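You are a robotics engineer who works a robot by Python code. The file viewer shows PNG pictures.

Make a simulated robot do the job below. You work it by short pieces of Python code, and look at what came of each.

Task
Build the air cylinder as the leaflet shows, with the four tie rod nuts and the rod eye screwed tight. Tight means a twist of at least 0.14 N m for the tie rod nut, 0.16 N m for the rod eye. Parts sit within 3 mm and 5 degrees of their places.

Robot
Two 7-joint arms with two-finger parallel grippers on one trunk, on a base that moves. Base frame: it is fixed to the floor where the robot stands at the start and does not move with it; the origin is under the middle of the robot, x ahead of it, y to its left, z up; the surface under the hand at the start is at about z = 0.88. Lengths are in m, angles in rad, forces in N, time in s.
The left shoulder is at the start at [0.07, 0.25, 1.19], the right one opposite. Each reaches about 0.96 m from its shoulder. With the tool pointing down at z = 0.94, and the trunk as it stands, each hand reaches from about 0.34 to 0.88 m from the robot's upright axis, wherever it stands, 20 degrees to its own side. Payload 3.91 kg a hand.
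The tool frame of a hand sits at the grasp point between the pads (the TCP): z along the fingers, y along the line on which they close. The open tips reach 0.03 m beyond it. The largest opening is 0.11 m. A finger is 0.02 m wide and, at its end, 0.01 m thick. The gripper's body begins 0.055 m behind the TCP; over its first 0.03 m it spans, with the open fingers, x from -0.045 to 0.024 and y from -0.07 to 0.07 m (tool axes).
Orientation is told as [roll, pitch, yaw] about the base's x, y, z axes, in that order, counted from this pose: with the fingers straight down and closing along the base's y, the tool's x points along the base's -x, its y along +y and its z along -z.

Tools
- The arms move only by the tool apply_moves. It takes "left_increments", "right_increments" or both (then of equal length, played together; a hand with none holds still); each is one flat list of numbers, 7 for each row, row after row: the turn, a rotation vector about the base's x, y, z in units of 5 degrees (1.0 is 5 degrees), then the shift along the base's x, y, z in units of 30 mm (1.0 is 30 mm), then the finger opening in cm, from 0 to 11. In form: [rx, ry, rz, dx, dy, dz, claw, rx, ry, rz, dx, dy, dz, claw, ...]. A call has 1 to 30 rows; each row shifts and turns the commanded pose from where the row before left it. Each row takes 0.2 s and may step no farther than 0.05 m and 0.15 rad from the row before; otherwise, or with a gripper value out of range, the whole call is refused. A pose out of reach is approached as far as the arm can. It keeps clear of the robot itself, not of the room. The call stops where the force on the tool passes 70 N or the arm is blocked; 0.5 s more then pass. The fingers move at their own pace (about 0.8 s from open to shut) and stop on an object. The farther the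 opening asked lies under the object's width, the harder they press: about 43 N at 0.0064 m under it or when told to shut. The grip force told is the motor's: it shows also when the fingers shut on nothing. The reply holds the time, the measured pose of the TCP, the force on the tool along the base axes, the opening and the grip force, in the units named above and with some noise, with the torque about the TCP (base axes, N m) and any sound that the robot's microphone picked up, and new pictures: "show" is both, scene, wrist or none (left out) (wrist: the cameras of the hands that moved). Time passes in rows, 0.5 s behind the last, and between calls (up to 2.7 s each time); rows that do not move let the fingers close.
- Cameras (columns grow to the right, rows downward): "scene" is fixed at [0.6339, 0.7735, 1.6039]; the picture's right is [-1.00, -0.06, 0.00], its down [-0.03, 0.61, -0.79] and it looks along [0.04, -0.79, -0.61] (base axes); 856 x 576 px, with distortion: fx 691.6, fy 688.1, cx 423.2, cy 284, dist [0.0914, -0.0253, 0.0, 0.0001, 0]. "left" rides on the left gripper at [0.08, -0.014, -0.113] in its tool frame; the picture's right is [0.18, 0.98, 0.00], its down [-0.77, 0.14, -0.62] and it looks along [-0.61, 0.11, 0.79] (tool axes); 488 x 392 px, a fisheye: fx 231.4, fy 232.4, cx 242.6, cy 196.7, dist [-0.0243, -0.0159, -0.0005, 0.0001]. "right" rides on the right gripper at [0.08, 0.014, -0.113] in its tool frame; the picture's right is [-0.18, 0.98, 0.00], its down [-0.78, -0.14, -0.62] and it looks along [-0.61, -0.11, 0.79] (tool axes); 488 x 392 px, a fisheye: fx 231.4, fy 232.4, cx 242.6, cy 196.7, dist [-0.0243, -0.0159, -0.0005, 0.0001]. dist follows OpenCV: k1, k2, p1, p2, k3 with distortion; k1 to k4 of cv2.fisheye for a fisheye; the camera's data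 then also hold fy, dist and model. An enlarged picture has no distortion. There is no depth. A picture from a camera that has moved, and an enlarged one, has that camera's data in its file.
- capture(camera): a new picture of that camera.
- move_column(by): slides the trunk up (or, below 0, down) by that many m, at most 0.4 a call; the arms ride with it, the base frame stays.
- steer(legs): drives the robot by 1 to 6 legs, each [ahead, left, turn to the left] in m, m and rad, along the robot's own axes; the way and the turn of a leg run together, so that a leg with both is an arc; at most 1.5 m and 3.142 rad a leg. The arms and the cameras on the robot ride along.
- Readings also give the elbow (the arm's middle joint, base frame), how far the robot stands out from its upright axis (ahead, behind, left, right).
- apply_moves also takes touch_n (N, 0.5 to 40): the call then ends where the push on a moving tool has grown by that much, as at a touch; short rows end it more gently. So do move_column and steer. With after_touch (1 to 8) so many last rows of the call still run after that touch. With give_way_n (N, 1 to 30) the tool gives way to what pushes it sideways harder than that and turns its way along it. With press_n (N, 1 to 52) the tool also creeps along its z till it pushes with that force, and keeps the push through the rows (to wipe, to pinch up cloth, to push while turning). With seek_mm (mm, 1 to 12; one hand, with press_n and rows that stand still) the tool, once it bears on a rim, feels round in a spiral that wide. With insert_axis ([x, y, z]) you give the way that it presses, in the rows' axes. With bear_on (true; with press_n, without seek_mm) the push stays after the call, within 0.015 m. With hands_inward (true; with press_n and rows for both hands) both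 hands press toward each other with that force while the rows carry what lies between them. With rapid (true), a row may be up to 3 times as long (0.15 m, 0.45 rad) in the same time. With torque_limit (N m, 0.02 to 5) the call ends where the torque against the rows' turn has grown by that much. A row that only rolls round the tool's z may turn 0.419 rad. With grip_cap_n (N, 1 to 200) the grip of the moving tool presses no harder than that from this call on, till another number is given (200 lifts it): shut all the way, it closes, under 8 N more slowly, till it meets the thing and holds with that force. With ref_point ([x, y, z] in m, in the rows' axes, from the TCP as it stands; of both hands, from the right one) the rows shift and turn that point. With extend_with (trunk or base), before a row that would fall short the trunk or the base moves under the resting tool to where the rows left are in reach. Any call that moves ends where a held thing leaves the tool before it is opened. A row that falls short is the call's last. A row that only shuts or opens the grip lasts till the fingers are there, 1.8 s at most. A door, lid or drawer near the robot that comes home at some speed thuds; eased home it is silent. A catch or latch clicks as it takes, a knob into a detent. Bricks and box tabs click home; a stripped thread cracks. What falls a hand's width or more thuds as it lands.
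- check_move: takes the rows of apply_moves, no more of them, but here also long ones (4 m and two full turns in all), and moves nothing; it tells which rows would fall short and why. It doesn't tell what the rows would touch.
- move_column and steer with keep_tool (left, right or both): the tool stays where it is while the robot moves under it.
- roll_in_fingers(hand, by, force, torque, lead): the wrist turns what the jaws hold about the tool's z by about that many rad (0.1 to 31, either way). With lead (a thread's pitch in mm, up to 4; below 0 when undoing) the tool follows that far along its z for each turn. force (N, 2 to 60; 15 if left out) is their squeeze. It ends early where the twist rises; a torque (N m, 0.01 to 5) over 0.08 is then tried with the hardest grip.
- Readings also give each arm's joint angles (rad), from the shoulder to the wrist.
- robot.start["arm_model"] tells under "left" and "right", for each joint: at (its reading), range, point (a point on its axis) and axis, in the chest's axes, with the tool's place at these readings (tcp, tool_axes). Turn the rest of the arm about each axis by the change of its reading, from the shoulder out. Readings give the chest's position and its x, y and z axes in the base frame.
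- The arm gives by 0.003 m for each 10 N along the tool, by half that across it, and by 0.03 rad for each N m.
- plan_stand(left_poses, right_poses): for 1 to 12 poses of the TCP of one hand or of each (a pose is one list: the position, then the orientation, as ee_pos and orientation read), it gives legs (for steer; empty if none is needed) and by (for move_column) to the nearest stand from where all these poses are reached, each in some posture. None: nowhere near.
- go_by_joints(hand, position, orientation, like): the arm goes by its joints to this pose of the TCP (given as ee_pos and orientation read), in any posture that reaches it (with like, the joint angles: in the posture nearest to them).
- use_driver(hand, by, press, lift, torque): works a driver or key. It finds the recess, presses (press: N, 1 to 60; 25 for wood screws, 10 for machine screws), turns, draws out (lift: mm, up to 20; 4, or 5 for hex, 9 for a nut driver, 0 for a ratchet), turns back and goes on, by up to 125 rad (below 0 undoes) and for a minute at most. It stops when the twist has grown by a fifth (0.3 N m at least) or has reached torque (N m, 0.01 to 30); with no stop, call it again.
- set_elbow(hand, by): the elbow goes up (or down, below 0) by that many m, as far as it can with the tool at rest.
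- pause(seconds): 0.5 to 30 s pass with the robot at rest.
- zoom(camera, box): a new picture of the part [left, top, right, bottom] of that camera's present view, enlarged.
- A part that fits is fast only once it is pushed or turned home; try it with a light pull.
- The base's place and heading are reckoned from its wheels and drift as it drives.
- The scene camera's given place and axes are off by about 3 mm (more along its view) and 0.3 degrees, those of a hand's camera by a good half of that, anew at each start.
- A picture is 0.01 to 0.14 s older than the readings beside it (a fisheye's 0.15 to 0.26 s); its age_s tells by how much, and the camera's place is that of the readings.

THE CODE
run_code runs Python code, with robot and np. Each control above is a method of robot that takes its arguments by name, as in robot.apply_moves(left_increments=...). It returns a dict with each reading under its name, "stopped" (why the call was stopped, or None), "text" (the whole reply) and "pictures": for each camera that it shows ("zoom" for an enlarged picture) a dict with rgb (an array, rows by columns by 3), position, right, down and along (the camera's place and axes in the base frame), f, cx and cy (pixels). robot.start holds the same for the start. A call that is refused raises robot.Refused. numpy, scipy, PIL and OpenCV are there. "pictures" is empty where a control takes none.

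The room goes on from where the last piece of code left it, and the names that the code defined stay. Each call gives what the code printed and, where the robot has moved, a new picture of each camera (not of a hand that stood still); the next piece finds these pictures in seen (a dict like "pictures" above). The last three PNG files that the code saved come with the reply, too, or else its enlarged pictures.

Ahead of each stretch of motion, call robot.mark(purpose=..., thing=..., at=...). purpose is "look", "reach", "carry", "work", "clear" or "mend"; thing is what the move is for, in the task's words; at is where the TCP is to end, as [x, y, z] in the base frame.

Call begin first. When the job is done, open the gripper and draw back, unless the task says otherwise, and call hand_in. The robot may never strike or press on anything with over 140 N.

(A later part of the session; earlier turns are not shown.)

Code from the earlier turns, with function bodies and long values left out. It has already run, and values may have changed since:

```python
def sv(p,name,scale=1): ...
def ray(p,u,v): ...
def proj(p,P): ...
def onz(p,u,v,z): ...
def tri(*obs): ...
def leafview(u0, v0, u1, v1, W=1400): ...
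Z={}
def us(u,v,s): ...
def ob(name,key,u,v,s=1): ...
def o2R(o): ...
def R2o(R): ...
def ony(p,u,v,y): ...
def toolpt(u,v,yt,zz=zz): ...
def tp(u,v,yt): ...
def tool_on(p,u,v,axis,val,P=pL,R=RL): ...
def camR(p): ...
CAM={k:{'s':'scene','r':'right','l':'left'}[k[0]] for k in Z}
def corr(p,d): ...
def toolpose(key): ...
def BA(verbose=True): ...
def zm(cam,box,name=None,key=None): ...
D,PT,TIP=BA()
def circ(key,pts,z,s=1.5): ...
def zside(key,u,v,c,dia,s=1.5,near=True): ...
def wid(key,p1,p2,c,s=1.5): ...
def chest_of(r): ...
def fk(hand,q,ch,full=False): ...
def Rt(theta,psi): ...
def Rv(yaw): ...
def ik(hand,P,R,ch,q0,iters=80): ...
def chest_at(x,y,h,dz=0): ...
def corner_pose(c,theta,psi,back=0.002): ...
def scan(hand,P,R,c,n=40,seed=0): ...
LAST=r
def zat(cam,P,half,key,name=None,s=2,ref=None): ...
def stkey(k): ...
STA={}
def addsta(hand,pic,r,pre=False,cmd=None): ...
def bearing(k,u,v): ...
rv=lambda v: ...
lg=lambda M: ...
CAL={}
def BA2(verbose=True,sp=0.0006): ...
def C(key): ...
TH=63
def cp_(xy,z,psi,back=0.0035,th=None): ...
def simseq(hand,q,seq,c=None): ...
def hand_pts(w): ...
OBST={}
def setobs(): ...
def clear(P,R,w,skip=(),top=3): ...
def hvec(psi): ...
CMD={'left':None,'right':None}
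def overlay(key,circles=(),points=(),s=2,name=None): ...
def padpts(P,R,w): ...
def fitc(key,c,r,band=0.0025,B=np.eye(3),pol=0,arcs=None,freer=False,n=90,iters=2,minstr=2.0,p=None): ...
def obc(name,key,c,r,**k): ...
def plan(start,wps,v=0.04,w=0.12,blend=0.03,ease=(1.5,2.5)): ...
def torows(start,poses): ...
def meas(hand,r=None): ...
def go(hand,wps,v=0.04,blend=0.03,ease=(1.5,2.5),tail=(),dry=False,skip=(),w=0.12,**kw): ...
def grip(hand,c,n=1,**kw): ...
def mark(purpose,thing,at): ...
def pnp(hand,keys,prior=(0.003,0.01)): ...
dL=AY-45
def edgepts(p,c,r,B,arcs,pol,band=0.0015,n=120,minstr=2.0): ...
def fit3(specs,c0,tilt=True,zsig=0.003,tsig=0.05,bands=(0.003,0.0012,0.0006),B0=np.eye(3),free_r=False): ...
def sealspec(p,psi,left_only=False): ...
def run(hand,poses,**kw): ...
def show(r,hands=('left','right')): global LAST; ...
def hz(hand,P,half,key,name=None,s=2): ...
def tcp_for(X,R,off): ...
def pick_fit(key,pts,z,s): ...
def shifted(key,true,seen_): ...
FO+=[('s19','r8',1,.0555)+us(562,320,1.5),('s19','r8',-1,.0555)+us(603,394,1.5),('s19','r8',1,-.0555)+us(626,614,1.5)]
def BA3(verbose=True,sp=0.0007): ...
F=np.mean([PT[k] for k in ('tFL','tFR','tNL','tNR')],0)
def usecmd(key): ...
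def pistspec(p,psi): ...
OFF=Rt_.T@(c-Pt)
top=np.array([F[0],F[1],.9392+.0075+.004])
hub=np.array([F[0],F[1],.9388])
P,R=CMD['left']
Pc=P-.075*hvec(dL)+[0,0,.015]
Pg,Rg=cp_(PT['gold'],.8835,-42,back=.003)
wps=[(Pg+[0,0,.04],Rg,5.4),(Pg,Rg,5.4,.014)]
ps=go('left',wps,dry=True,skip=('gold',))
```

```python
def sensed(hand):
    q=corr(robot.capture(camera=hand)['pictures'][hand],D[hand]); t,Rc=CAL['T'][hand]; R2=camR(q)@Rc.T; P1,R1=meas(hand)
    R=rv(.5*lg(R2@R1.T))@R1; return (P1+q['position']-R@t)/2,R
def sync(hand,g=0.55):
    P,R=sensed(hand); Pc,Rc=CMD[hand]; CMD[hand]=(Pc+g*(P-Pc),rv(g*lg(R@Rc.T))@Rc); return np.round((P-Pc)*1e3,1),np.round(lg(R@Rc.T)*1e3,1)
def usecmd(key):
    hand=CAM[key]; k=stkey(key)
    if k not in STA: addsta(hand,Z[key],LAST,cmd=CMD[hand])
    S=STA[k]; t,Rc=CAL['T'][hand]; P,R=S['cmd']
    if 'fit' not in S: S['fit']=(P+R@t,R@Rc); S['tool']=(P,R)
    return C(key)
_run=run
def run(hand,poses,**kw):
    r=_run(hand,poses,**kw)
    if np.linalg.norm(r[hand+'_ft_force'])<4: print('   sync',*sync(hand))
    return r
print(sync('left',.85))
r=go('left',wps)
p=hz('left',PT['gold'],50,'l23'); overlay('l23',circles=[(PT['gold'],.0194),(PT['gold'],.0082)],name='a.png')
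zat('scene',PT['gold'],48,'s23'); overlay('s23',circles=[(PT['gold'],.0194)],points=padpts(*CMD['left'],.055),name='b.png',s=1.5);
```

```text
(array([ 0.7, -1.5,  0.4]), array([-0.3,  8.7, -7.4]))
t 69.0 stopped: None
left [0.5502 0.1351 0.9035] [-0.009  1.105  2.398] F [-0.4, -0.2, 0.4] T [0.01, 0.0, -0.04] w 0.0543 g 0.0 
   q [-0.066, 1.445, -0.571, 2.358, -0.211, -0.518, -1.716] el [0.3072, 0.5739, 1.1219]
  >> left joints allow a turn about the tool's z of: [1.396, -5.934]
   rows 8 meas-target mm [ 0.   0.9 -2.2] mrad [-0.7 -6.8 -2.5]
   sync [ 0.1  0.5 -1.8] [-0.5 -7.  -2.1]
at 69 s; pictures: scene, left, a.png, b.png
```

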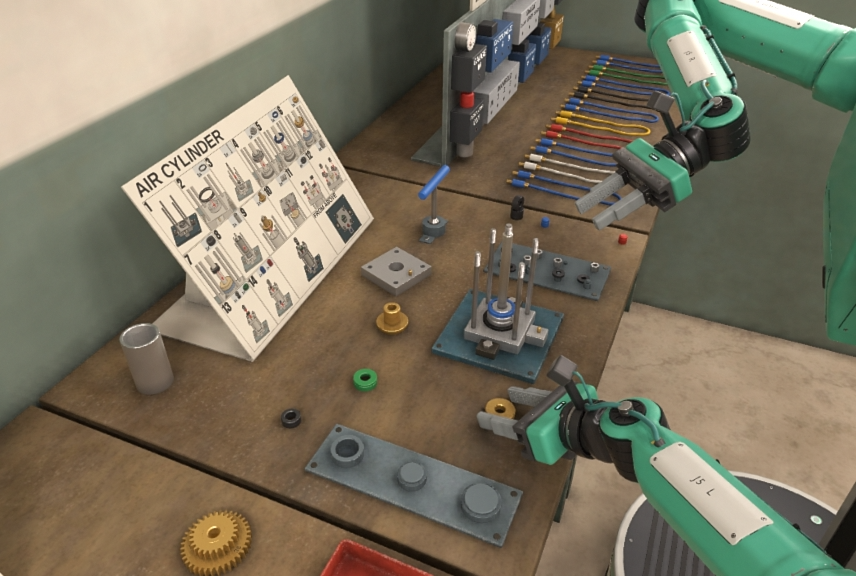

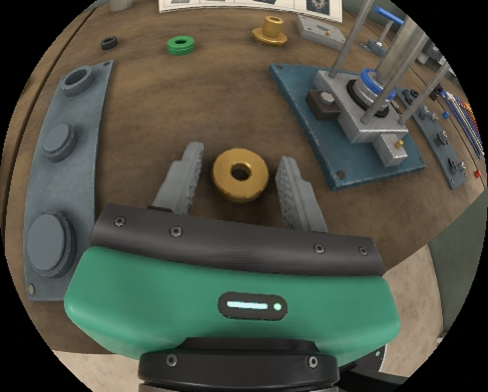

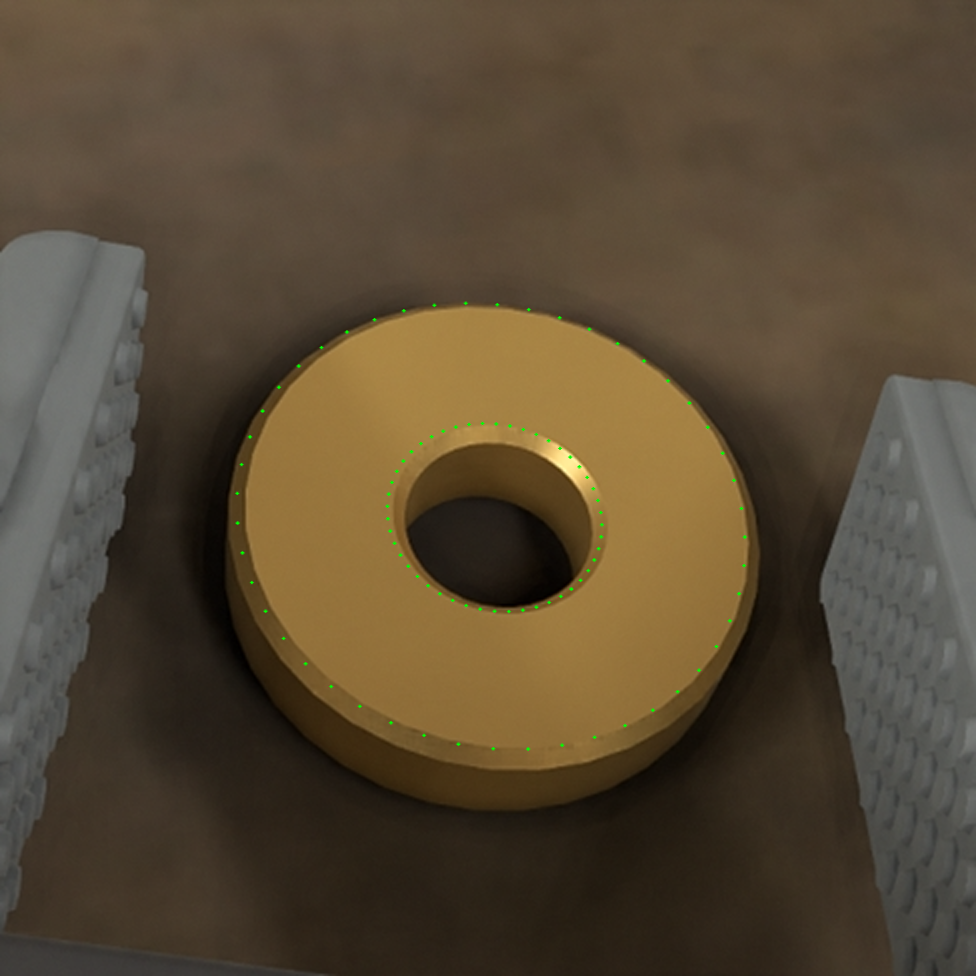

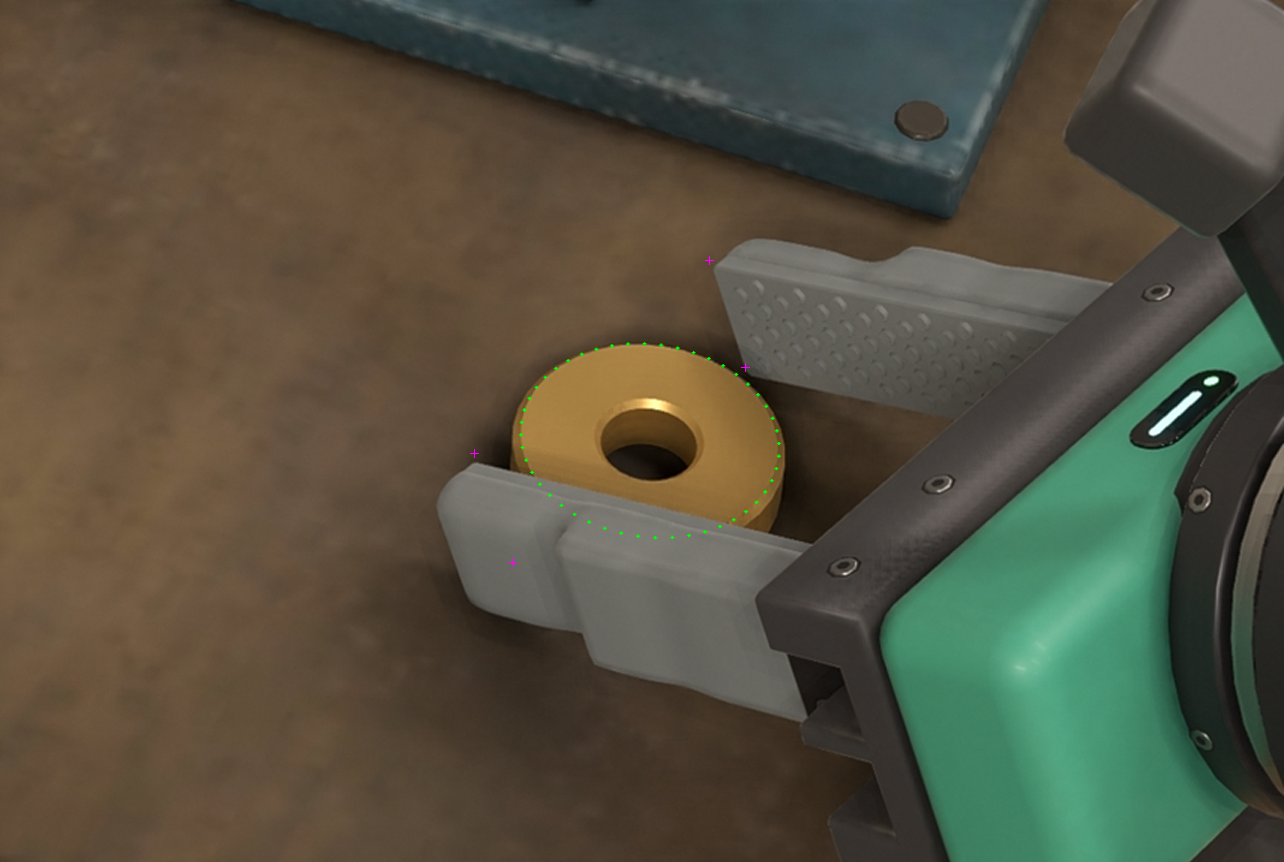

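```python
P,R=CMD['left']
r=run('left',[(P,R,0)],grip_cap_n=25)
p=hz('left',PT['gold'],50,'l24')
def goldspec(p,psi): return [(p,0,.0195,[(psi-60,psi+60)],(-1,-1,0)),(p,0,.0081,[(psi+130,psi+230)],(1,1,0)),(p,-.0085,.0203,[(psi+120,psi+240)],(-1,-1,0))]
c,B=fit3(goldspec(p,-42),PT['gold'],tilt=False,zsig=.0005,bands=(.0015,.0006)); overlay('l24',circles=[(c,.0194),(c,.0082)],name='c.png')
Pt,Rt_=STA[stkey('l24')]['tool']; OFF=Rt_.T@(c-Pt); print(OFF*1e3); OFF[1]=0
P,R=CMD['left']; R2=Rt(TH,dL)
RT=tri((C('s18'),*us(658.5,303,1.5)),(C('r14'),*us(403,160,2)))[0]; print('RT',RT,F)
RT=np.array([F[0],F[1],1.0835])
mark('carry','gold piston disc',tcp_for([F[0],F[1],.948],R2,OFF))
top=RT+[0,0,.009+.005]
wps=[(P+[0,0,.04],R,0,.022),(tcp_for([.56,.07,1.095],Rt(TH,-54),OFF),Rt(TH,-54),0),(tcp_for(top+[0,0,.022],R2,OFF),R2,0,.035),(tcp_for(top,R2,OFF),R2,0,.012)]
ps=go('left',wps,dry=.04,skip=('gold',),blend=.035); print([np.round(p_+R_@OFF,3).tolist() for p_,R_,c in ps[-8:]])
r=go('left',wps,blend=.035)
p=hz('left',top,50,'l25'); overlay('l25',circles=[(top,.0082),(RT,.004),(RT-[0,0,.017],.007),(RT-[0,0,.06],.007)],name='a.png')
zat('right',RT,26,'r16'); overlay('r16',circles=[(top,.0194),(RT,.004),(RT-[0,0,.017],.007)],name='b.png');
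```

```text
t 70.2 stopped: None
left [0.5505 0.1348 0.9033] [0.004 1.103 2.409] F [0.5, -0.4, -0.2] T [-0.03, -0.03, 0.02] w 0.0402 g 25.4 
   q [-0.065, 1.443, -0.571, 2.356, -0.204, -0.517, -1.717] el [0.3072, 0.5739, 1.1219]
  >> left joints allow a turn about the tool's z of: [1.396, -5.934]
   rows 1 meas-target mm [ 0.3  0.3 -1.4] mrad [-3.3  2.5 -1.9]
   sync [ 0.1  0.1 -1.5] [-2.7  2.5 -0.8]
fit3 centre [0.5651 0.1213 0.8898] shift [ 0.45  0.18 -0.15] axis lean deg [ 0. -0.] dr -0.0 med res 0.072 n [40, 33, 40]
[-3.6294 -0.1194 24.0914]
RT [ 0.5592 -0.0376  1.0842] [ 0.5588 -0.0381  1.0488]
rows 13 closest [((7.1, 'tips', 'table'), 0), ((13.9, 'tips', 'rod'), 12), ((14.8, 'tips', 'rod'), 11), ((19.1, 'tips', 'rod'), 10)]
every row is in reach
[[0.561, 0.082, 1.055], [0.56, 0.065, 1.088], [0.56, 0.034, 1.103], [0.559, 0.001, 1.111], [0.559, -0.028, 1.115], [0.559, -0.038, 1.107], [0.559, -0.038, 1.1], [0.559, -0.038, 1.098]]
t 73.2 stopped: None
left [ 0.5502 -0.0203  1.1113] [-0.005  1.097  1.985] F [-0.4, 0.2, -1.3] T [0.03, 0.02, 0.02] w 0.0402 g 25.1 
   q [0.723, 0.977, -0.517, 2.358, 1.119, -1.025, -2.824] el [0.4212, 0.455, 1.0218]
  >> left joints allow a turn about the tool's z of: [0.175, -6.283]
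   rows 13 meas-target mm [-0.6 -0.3 -0.4] mrad [ 3.3 -1.1  7.5]
   sync [-0.7 -0.2  0. ] [ 3.  -0.2  5.6]
at 73 s; pictures: scene, left, c.png, a.png, b.png
```

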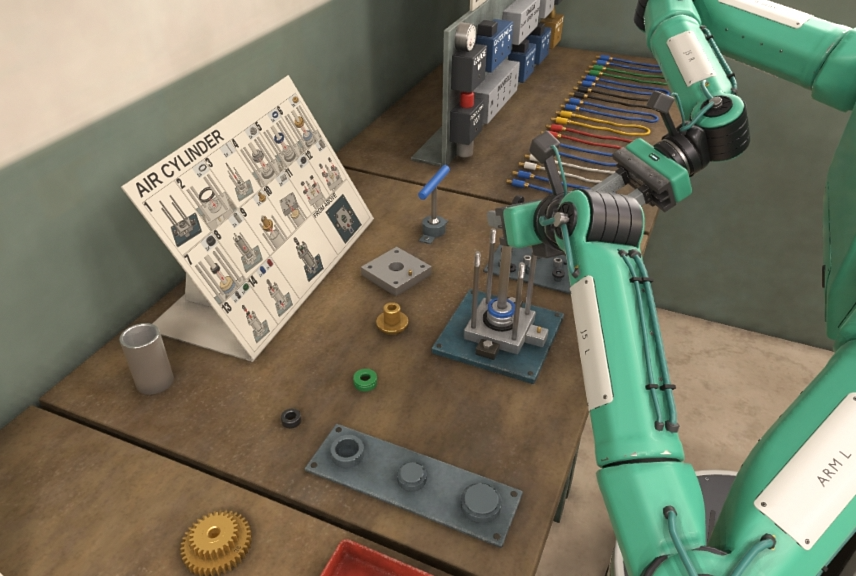

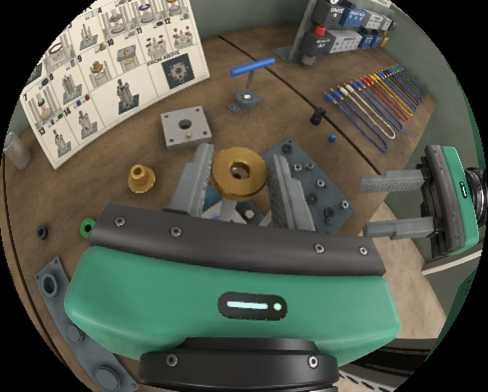

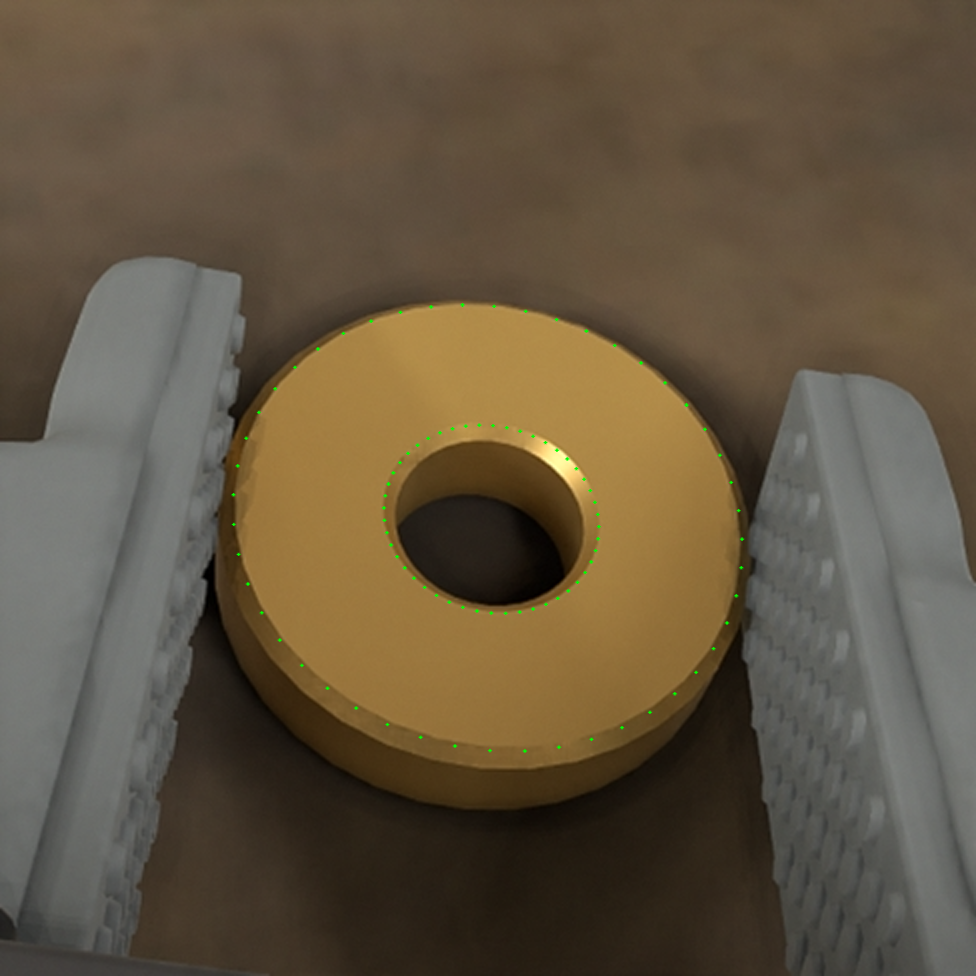

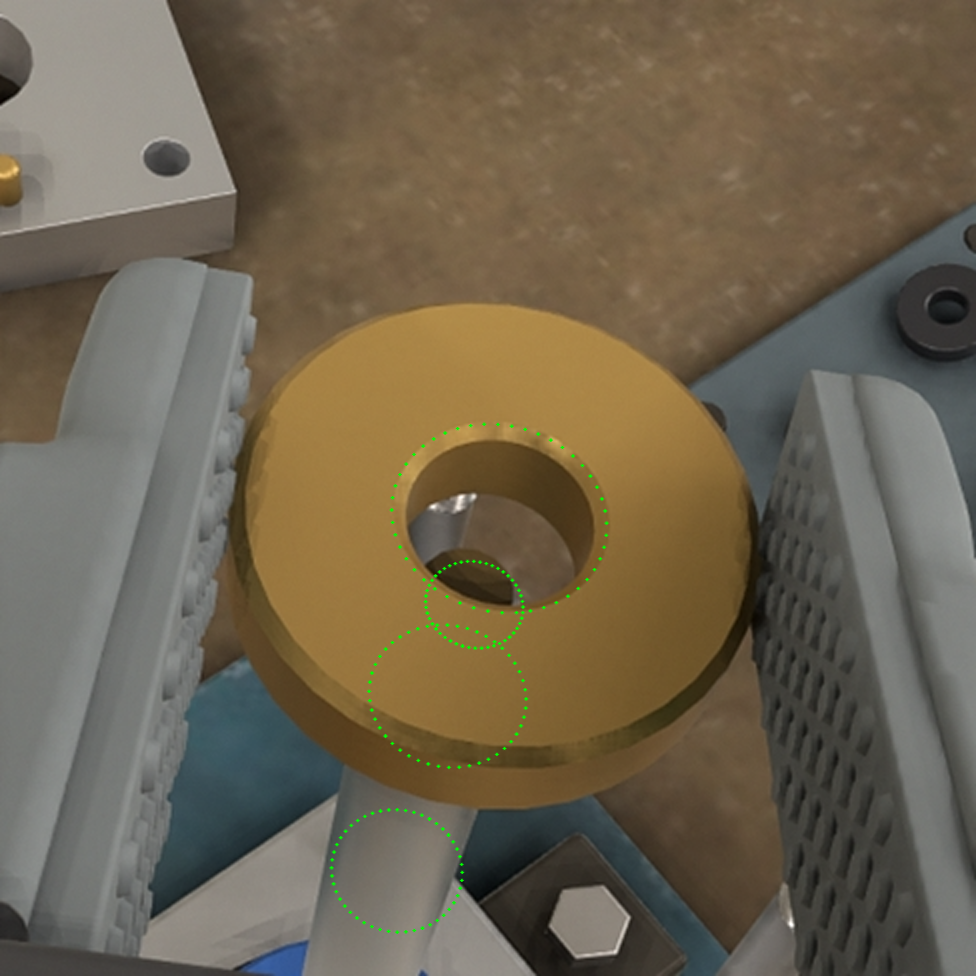

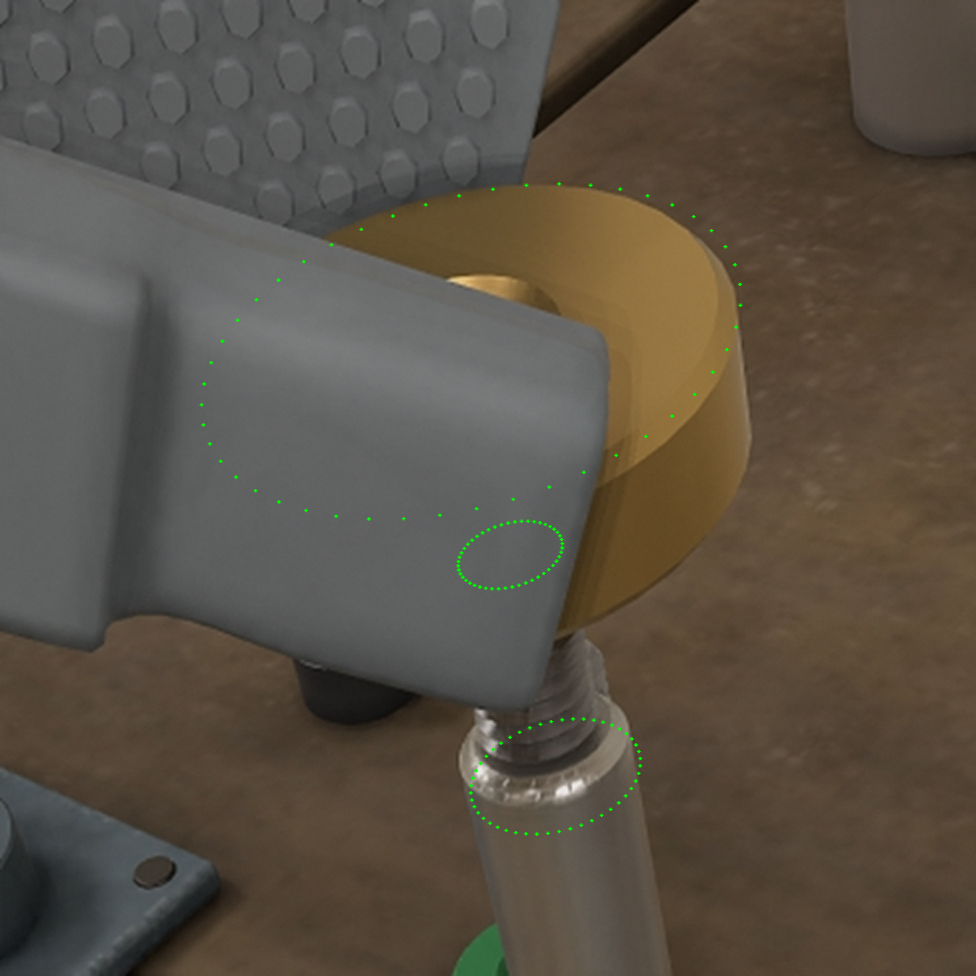

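```python
P,R=CMD['left']; P=P+.0008*hvec(dL)+.0006*hvec(dL+90)
r=go('left',[(P+[0,0,-.004],R,0,.004),(P+[0,0,-.025],R,0,.004),(P+[0,0,-.153],R,0,.008)],blend=.001,ease=(.5,.5),touch_n=6)
P,R=CMD['left']; print('top z',(P+R@OFF))
zat('right',P+R@OFF,24,'r17','a.png');
```

```text
t 80.5 stopped: stopped in row 23 (left hand): the force on the tool changed by as much as was asked; the commanded pose now lies on the row's line, as far along as the tool got
left [ 0.5516 -0.0215  0.9637] [0.    1.103 1.986] F [-1.6, -0.5, 0.6] T [0.0, 0.01, -0.01] w 0.0402 g 24.7 
   q [0.55, 1.082, -0.829, 2.278, 0.789, -0.607, -2.777] el [0.3846, 0.4912, 1.0186]
  >> left joints allow a turn about the tool's z of: [1.92, -5.411]
   rows 23 meas-target mm [ 0.3 -0.9  5. ] mrad [-4.8 -1.3  0.9]
   sync [ 0.5 -0.1  1. ] [-5.5 -2.3  1. ]
top z [ 0.5596 -0.0388  0.9501]
at 80 s; pictures: scene, left, a.png
```

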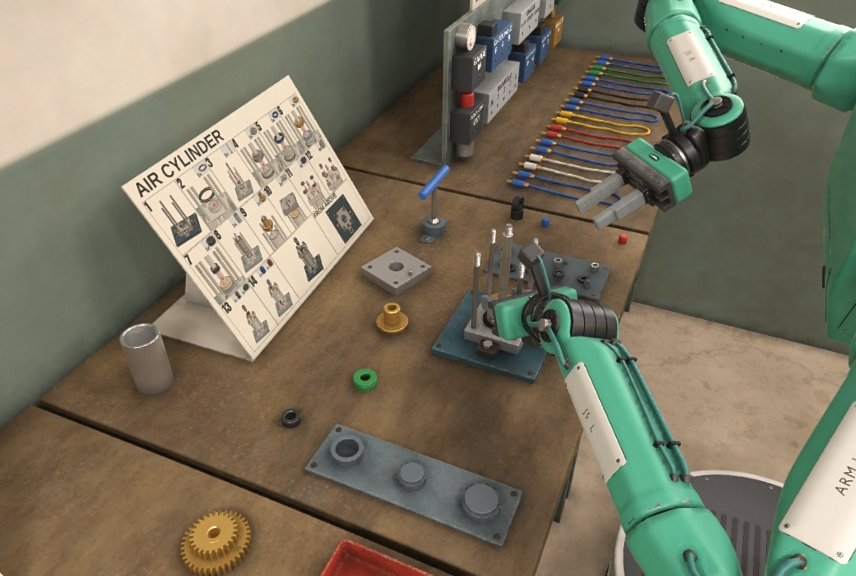

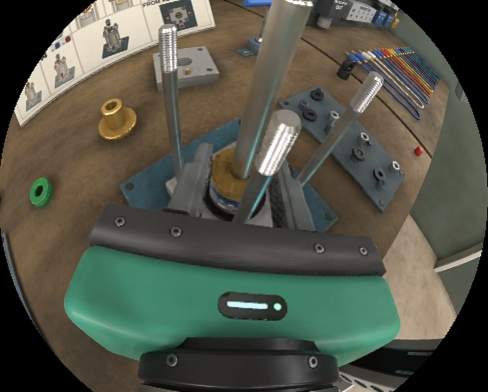

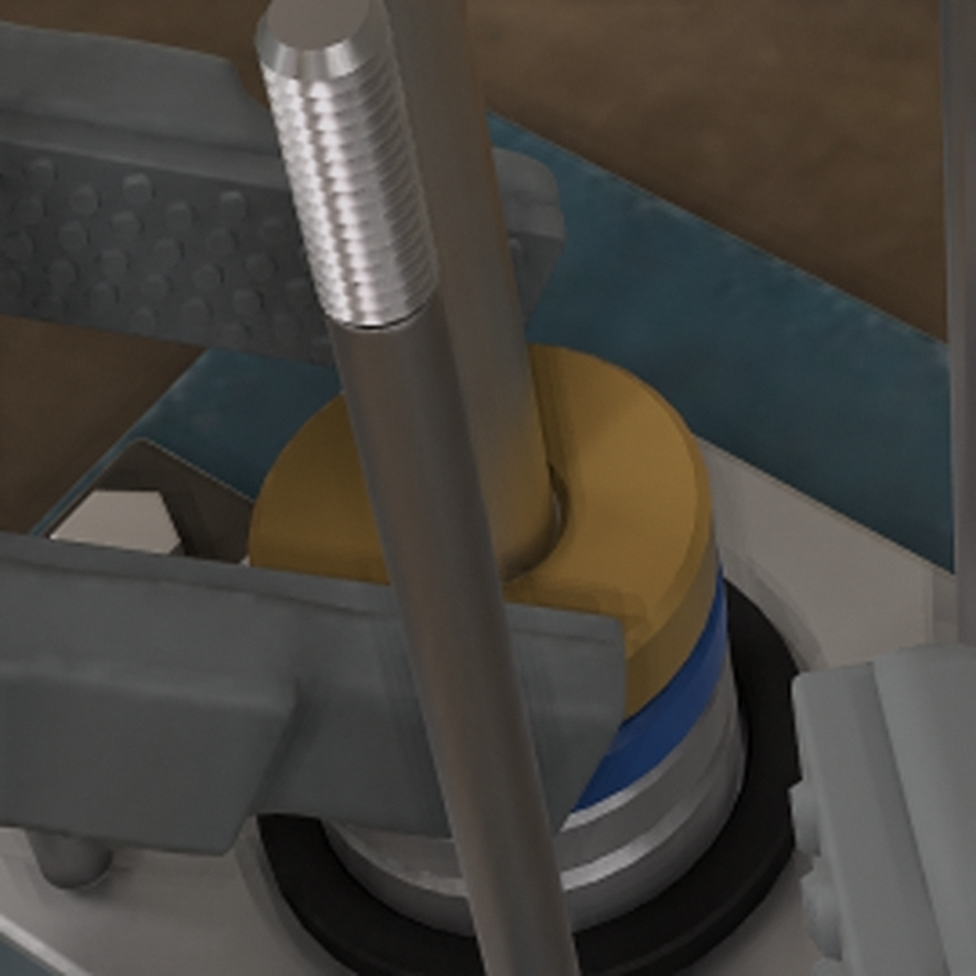

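```python
OBST['stack']=(F[0],F[1],.0205,.949); OBST.pop('gold'); OBST['cup']=(*PT['rodcup'][:2],.021,.9)
P,R=CMD['left']
Pc=P-.075*hvec(dL)+[0,0,.015]
mark('clear','gold piston disc',Pc)
ps=[(P,R,4.6),(P,R,4.8)]+plan((P,R,4.8),[(Pc,R,4.8)],v=.028,ease=(1.5,1))
r=run('left',ps)
for psi in (-20,-12,-5): print(psi,clear(*cp_(PT['bump'],.883,psi),.04,skip=('bump',),top=4))
Pg,Rg=cp_(PT['bump'],.8835,-10,back=.003)
wps=[(*cp_([.60,.085],.965,-52),4.4),(Pg+[0,0,.05],Rg,4.0),(Pg,Rg,4.0,.014)]
mark('reach','black bumper ring',Pg)
ps=go('left',wps,dry=True,skip=('bump',),blend=.04)
simseq('left',np.array(LAST['left_joint angles']),[(str(i),w_[:2]) for i,w_ in enumerate(wps)])
```

```text
t 82.6 stopped: None
left [0.5207 0.0473 0.9789] [-0.001  1.096  1.985] F [-0.4, -0.5, 0.1] T [-0.01, -0.01, 0.03] w 0.0482 g 0.0 
   q [0.447, 1.374, -0.787, 2.4, 0.831, -0.419, -2.723] el [0.3399, 0.5565, 1.1069]
  >> left joints allow a turn about the tool's z of: [0.349, -6.283]
   rows 6 meas-target mm [-1.  -0.8 -0.4] mrad [4.8 2.4 0.3]
   sync [-0.7  0.1  0.5] [5.3 3.8 0.9]
-20 [(-7.6, 'box', 'cup'), (1.4, 'tips', 'table'), (8.8, 'rail', 'cup'), (11.6, 'box', 'table')]
-12 [(-0.4, 'box', 'cup'), (1.4, 'tips', 'table'), (8.8, 'rail', 'cup'), (11.6, 'box', 'table')]
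-5 [(1.4, 'tips', 'table'), (8.8, 'rail', 'cup'), (10.9, 'box', 'cup'), (11.6, 'box', 'table')]
rows 14 closest [((1.9, 'tips', 'table'), 13), ((2.9, 'box', 'cup'), 12), ((4.5, 'box', 'cup'), 11), ((16.1, 'box', 'cup'), 10)]
every row is in reach
0        [ 0.34  1.45 -0.66  2.32  0.61 -0.42 -2.4 ] [0.33 0.57 1.13] min|j6| 0.41 maxstep 0.11 err 0.0000
1        [ 0.58  0.93 -0.6   1.76  0.27 -0.93 -2.24] [0.41 0.45 0.99] min|j6| 0.48 maxstep 0.08 err 0.0000
2        [ 0.52  0.89 -0.61  1.7   0.18 -0.85 -2.19] [0.4  0.44 0.97] min|j6| 0.85 maxstep 0.04 err 0.0000
at 83 s; pictures: scene, left
```

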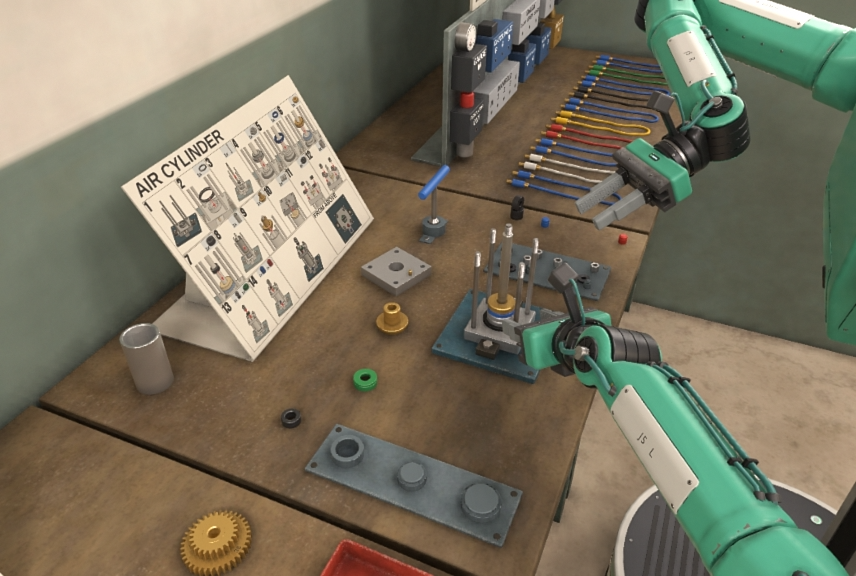

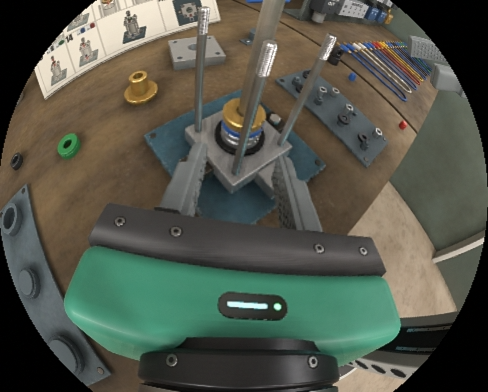

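```python
Pg,Rg=cp_(PT['bump'],.8835,-4,back=.003)
wps=[(*cp_([.62,.09],.975,-50),4.4),(Pg+[0,0,.055],Rg,4.0),(Pg,Rg,4.0,.014)]
ps=go('left',wps,dry=True,skip=('bump',),blend=.04)
r=go('left',wps,blend=.04)
p=hz('left',PT['bump'],50,'l26'); overlay('l26',circles=[(PT['bump'],.012),(PT['bump'],.0082)],name='a.png')
zat('scene',PT['bump'],48,'s24'); overlay('s24',circles=[(PT['bump'],.012)],points=padpts(*CMD['left'],.041),name='b.png',s=1.5);
```

```text
rows 15 closest [((1.9, 'tips', 'table'), 14), ((4.6, 'tips', 'table'), 13), ((12.5, 'tips', 'table'), 12), ((17.1, 'tips', 'tNL'), 0)]
every row is in reach
t 86.5 stopped: None
left [0.8241 0.1471 0.905 ] [-0.01   1.097  3.058] F [0.3, 0.1, -0.5] T [0.0, -0.02, 0.04] w 0.0411 g 0.0 
   q [0.529, 0.848, -0.604, 1.712, 0.098, -0.972, -2.124] el [0.3991, 0.4326, 0.9559]
  >> left joints allow a turn about the tool's z of: [2.094, -3.316]
   rows 15 meas-target mm [-0.9 -0.7 -0.7] mrad [ 4.7  2.2 -4.9]
   sync [-0.9 -1.1  0.3] [ 3.5  1.5 -4.4]
at 87 s; pictures: scene, left, a.png, b.png
```

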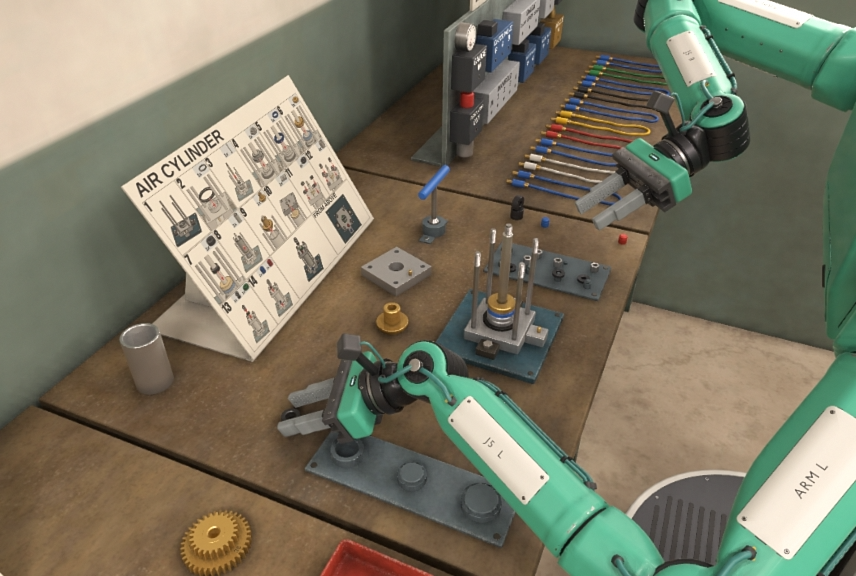

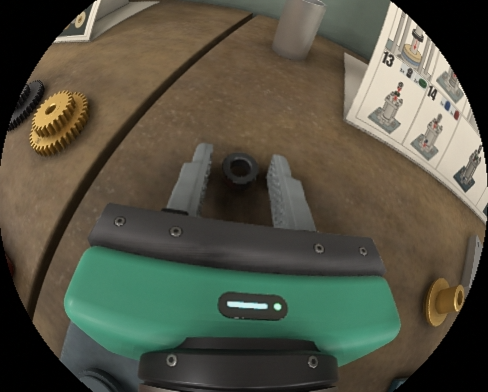

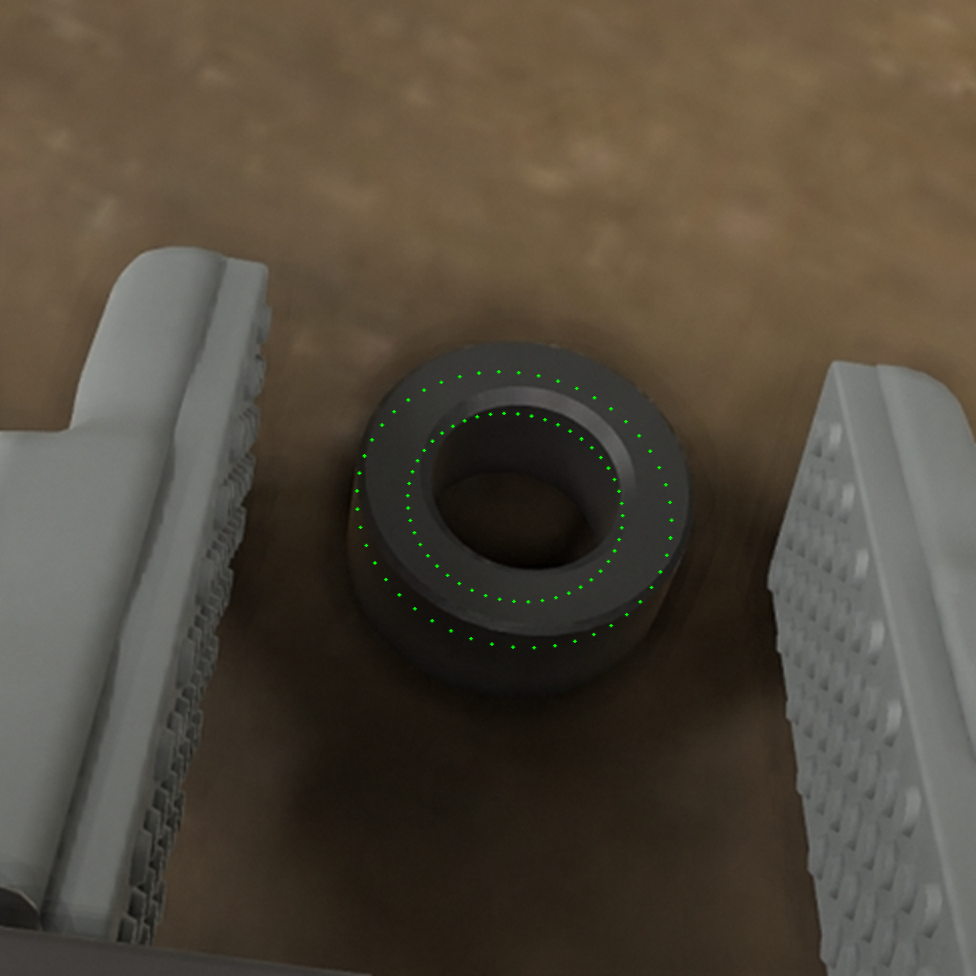

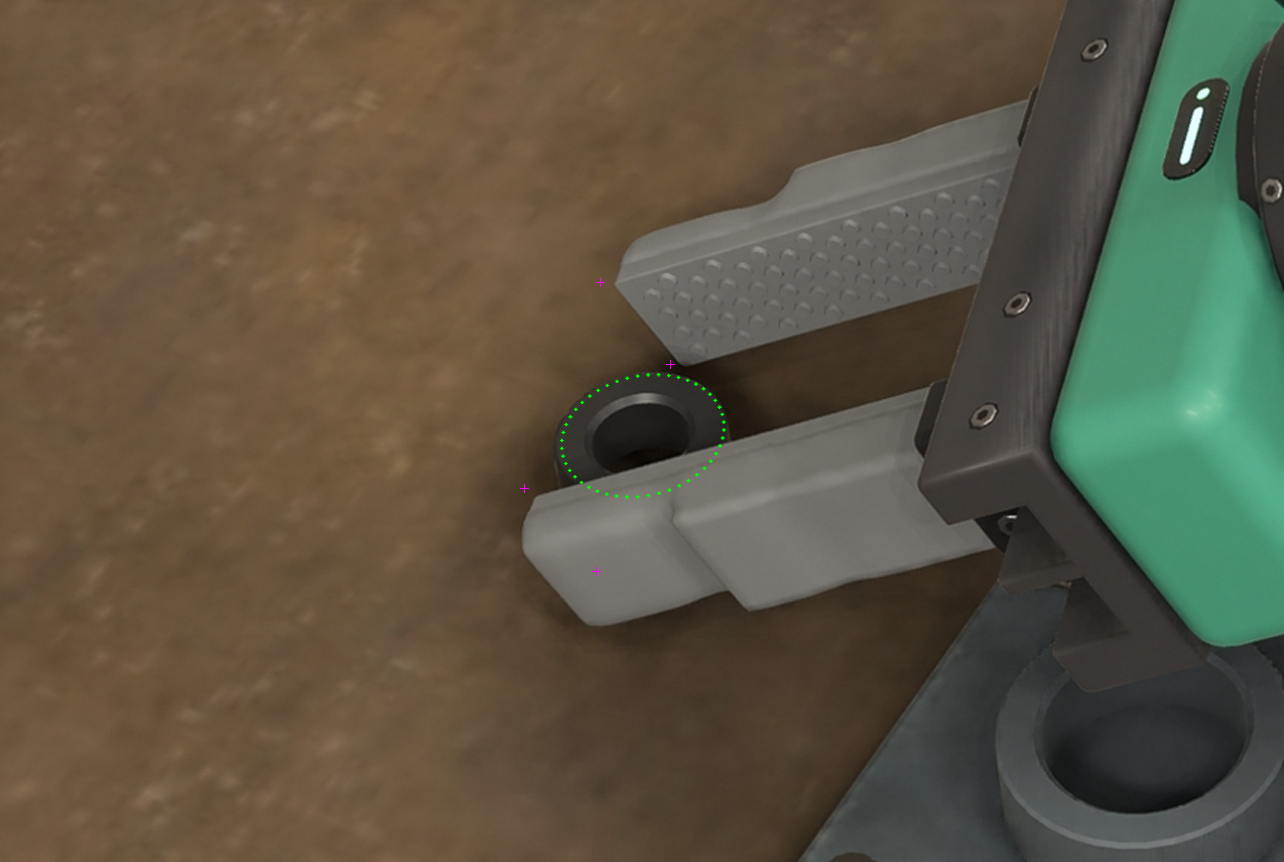

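```python
zm('left',[265,0,340,65],None,'l27'); usecmd('l27'); sv(Z['l27'],'c.png',1.5)
Pt,Rt_=STA[stkey('l26')]['tool']; X=onz(p,*us(527,479,2),PT['bump'][2]); want,_=cp_(X,.8828,-4,back=.0032); print('shift',(want-Pt)*1e3)
ob('bump','l26',527,479,2); FO+=[('s24','l26',1,.021)+us(615,285,1.5),('s24','l26',-1,.021)+us(681,366,1.5)]
P,R=CMD['left']; P=P+want-Pt
r=run('left',[(P,R,3.6),(P,R,3.6),(P,R,0)],grip_cap_n=20)
p=hz('left',PT['bump'],50,'l28')
def bumpspec(p,psi): return [(p,0,.0082,[(psi+110,psi+250)],1),(p,0,.0072,[(psi-60,psi+10)],1)]
overlay('l28',circles=[(X,.012),(X,.0082)],name='a.png');
```

```text
shift [ 3.1042 -0.2722 -0.861 ]
t 88.1 stopped: None
left [0.8267 0.1478 0.9042] [-0.005  1.097  3.067] F [0.2, -0.2, 0.3] T [-0.01, 0.04, 0.0] w 0.0251 g 16.4 
   q [0.536, 0.843, -0.606, 1.702, 0.096, -0.97, -2.122] el [0.4026, 0.4283, 0.9557]
  >> left joints allow a turn about the tool's z of: [2.094, -3.316]
   rows 3 meas-target mm [-0.9  0.9 -0.8] mrad [0.5 1.5 2.1]
   sync [-1.3  0.8  0.2] [-0.1  1.4  3. ]
at 88 s; pictures: scene, left, c.png, a.png
```

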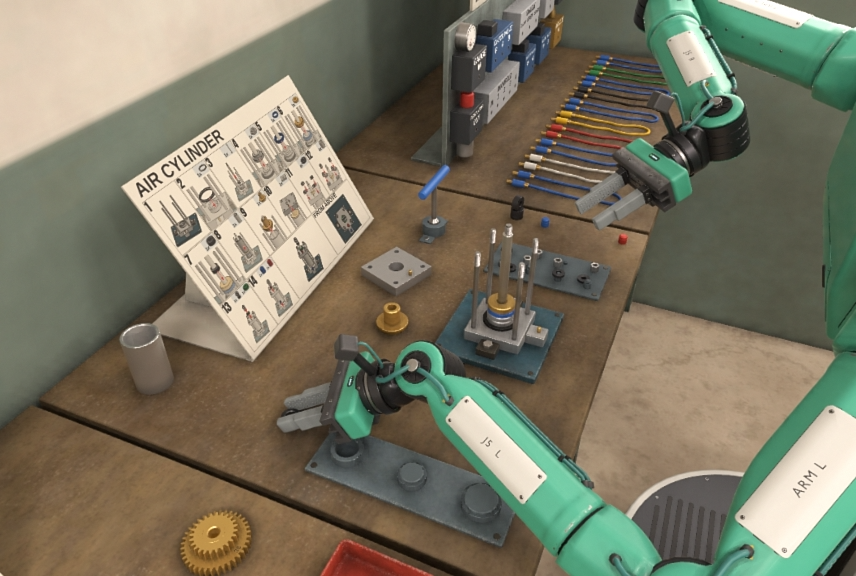

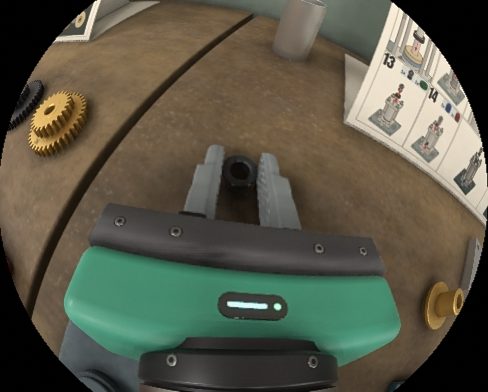

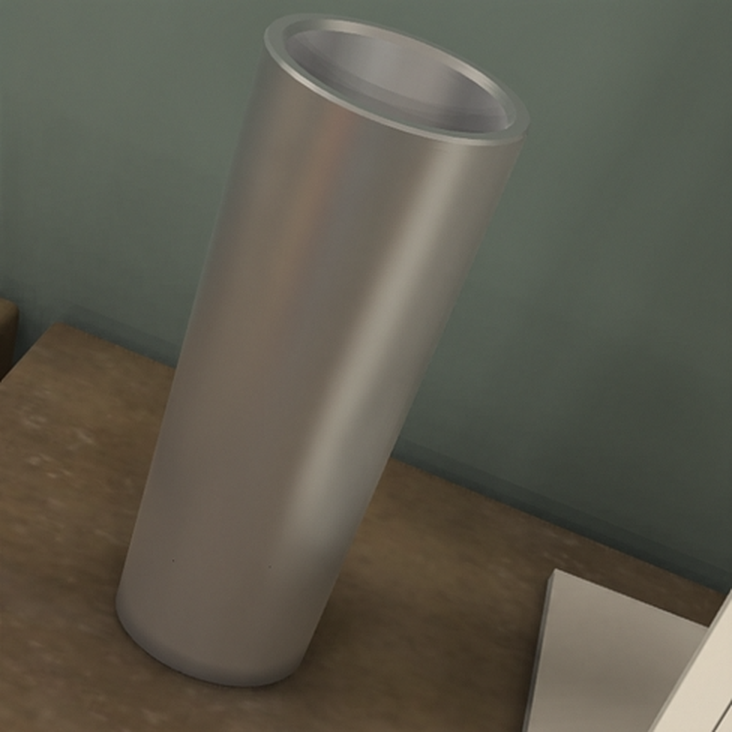

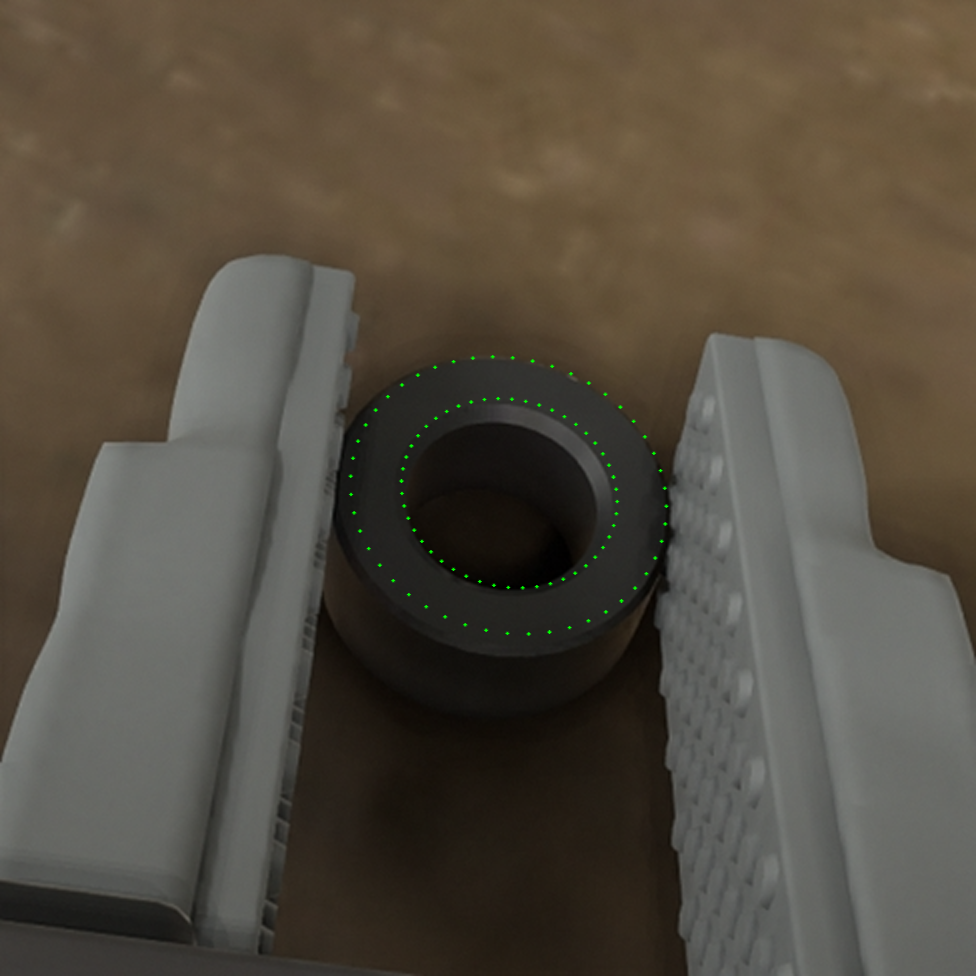

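```python
Pt,Rt_=STA[stkey('l28')]['tool']; c=onz(p,*us(504,499,2),PT['bump'][2]); OFF=Rt_.T@(c-Pt); print(OFF*1e3); OFF[1]=0
OBST.pop('bump'); RT=np.array([F[0]+.0003,F[1]+.0002,1.0842])
P,R=CMD['left']; R2=Rt(TH,dL)
mark('carry','black bumper ring',tcp_for([F[0],F[1],.961],R2,OFF))
top=RT+[0,0,.0115+.005]
wps=[(P+[0,0,.05],R,0,.024),(tcp_for([.635,.035,1.105],Rt(TH,-50),OFF),Rt(TH,-50),0),(tcp_for(top+[0,0,.022],R2,OFF),R2,0,.035),(tcp_for(top,R2,OFF),R2,0,.012)]
ps=go('left',wps,dry=.025,blend=.035)
r=go('left',wps,blend=.035)
p=hz('left',top,50,'l29'); overlay('l29',circles=[(top,.0082),(RT,.004),(RT-[0,0,.015],.007),(RT-[0,0,.05],.007)],name='a.png')
zat('right',RT,26,'r18'); overlay('r18',circles=[(top,.012),(RT,.004),(RT-[0,0,.0155],.007)],name='b.png');
```

```text
[-3.2796  0.0347 23.3115]
rows 16 closest [((8.8, 'tips', 'table'), 0), ((9.0, 'tips', 'rod'), 15), ((10.9, 'tips', 'rod'), 14), ((17.2, 'tips', 'rod'), 13)]
every row is in reach
t 91.6 stopped: None
left [ 0.5517 -0.0196  1.1134] [-0.006  1.105  1.972] F [0.4, -0.2, -1.0] T [0.03, 0.02, 0.0] w 0.0251 g 16.8 
   q [0.826, 1.059, -0.653, 2.349, 1.133, -0.92, -2.786] el [0.4275, 0.4715, 1.0557]
  >> left joints allow a turn about the tool's z of: [0.175, -6.283]
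   rows 16 meas-target mm [ 0.3  0.7 -0.8] mrad [-3.9 -4.6 -4.6]
   sync [0.1 0.  0.1] [-3.3 -4.3 -3.1]
at 92 s; pictures: scene, left, a.png, b.png
```

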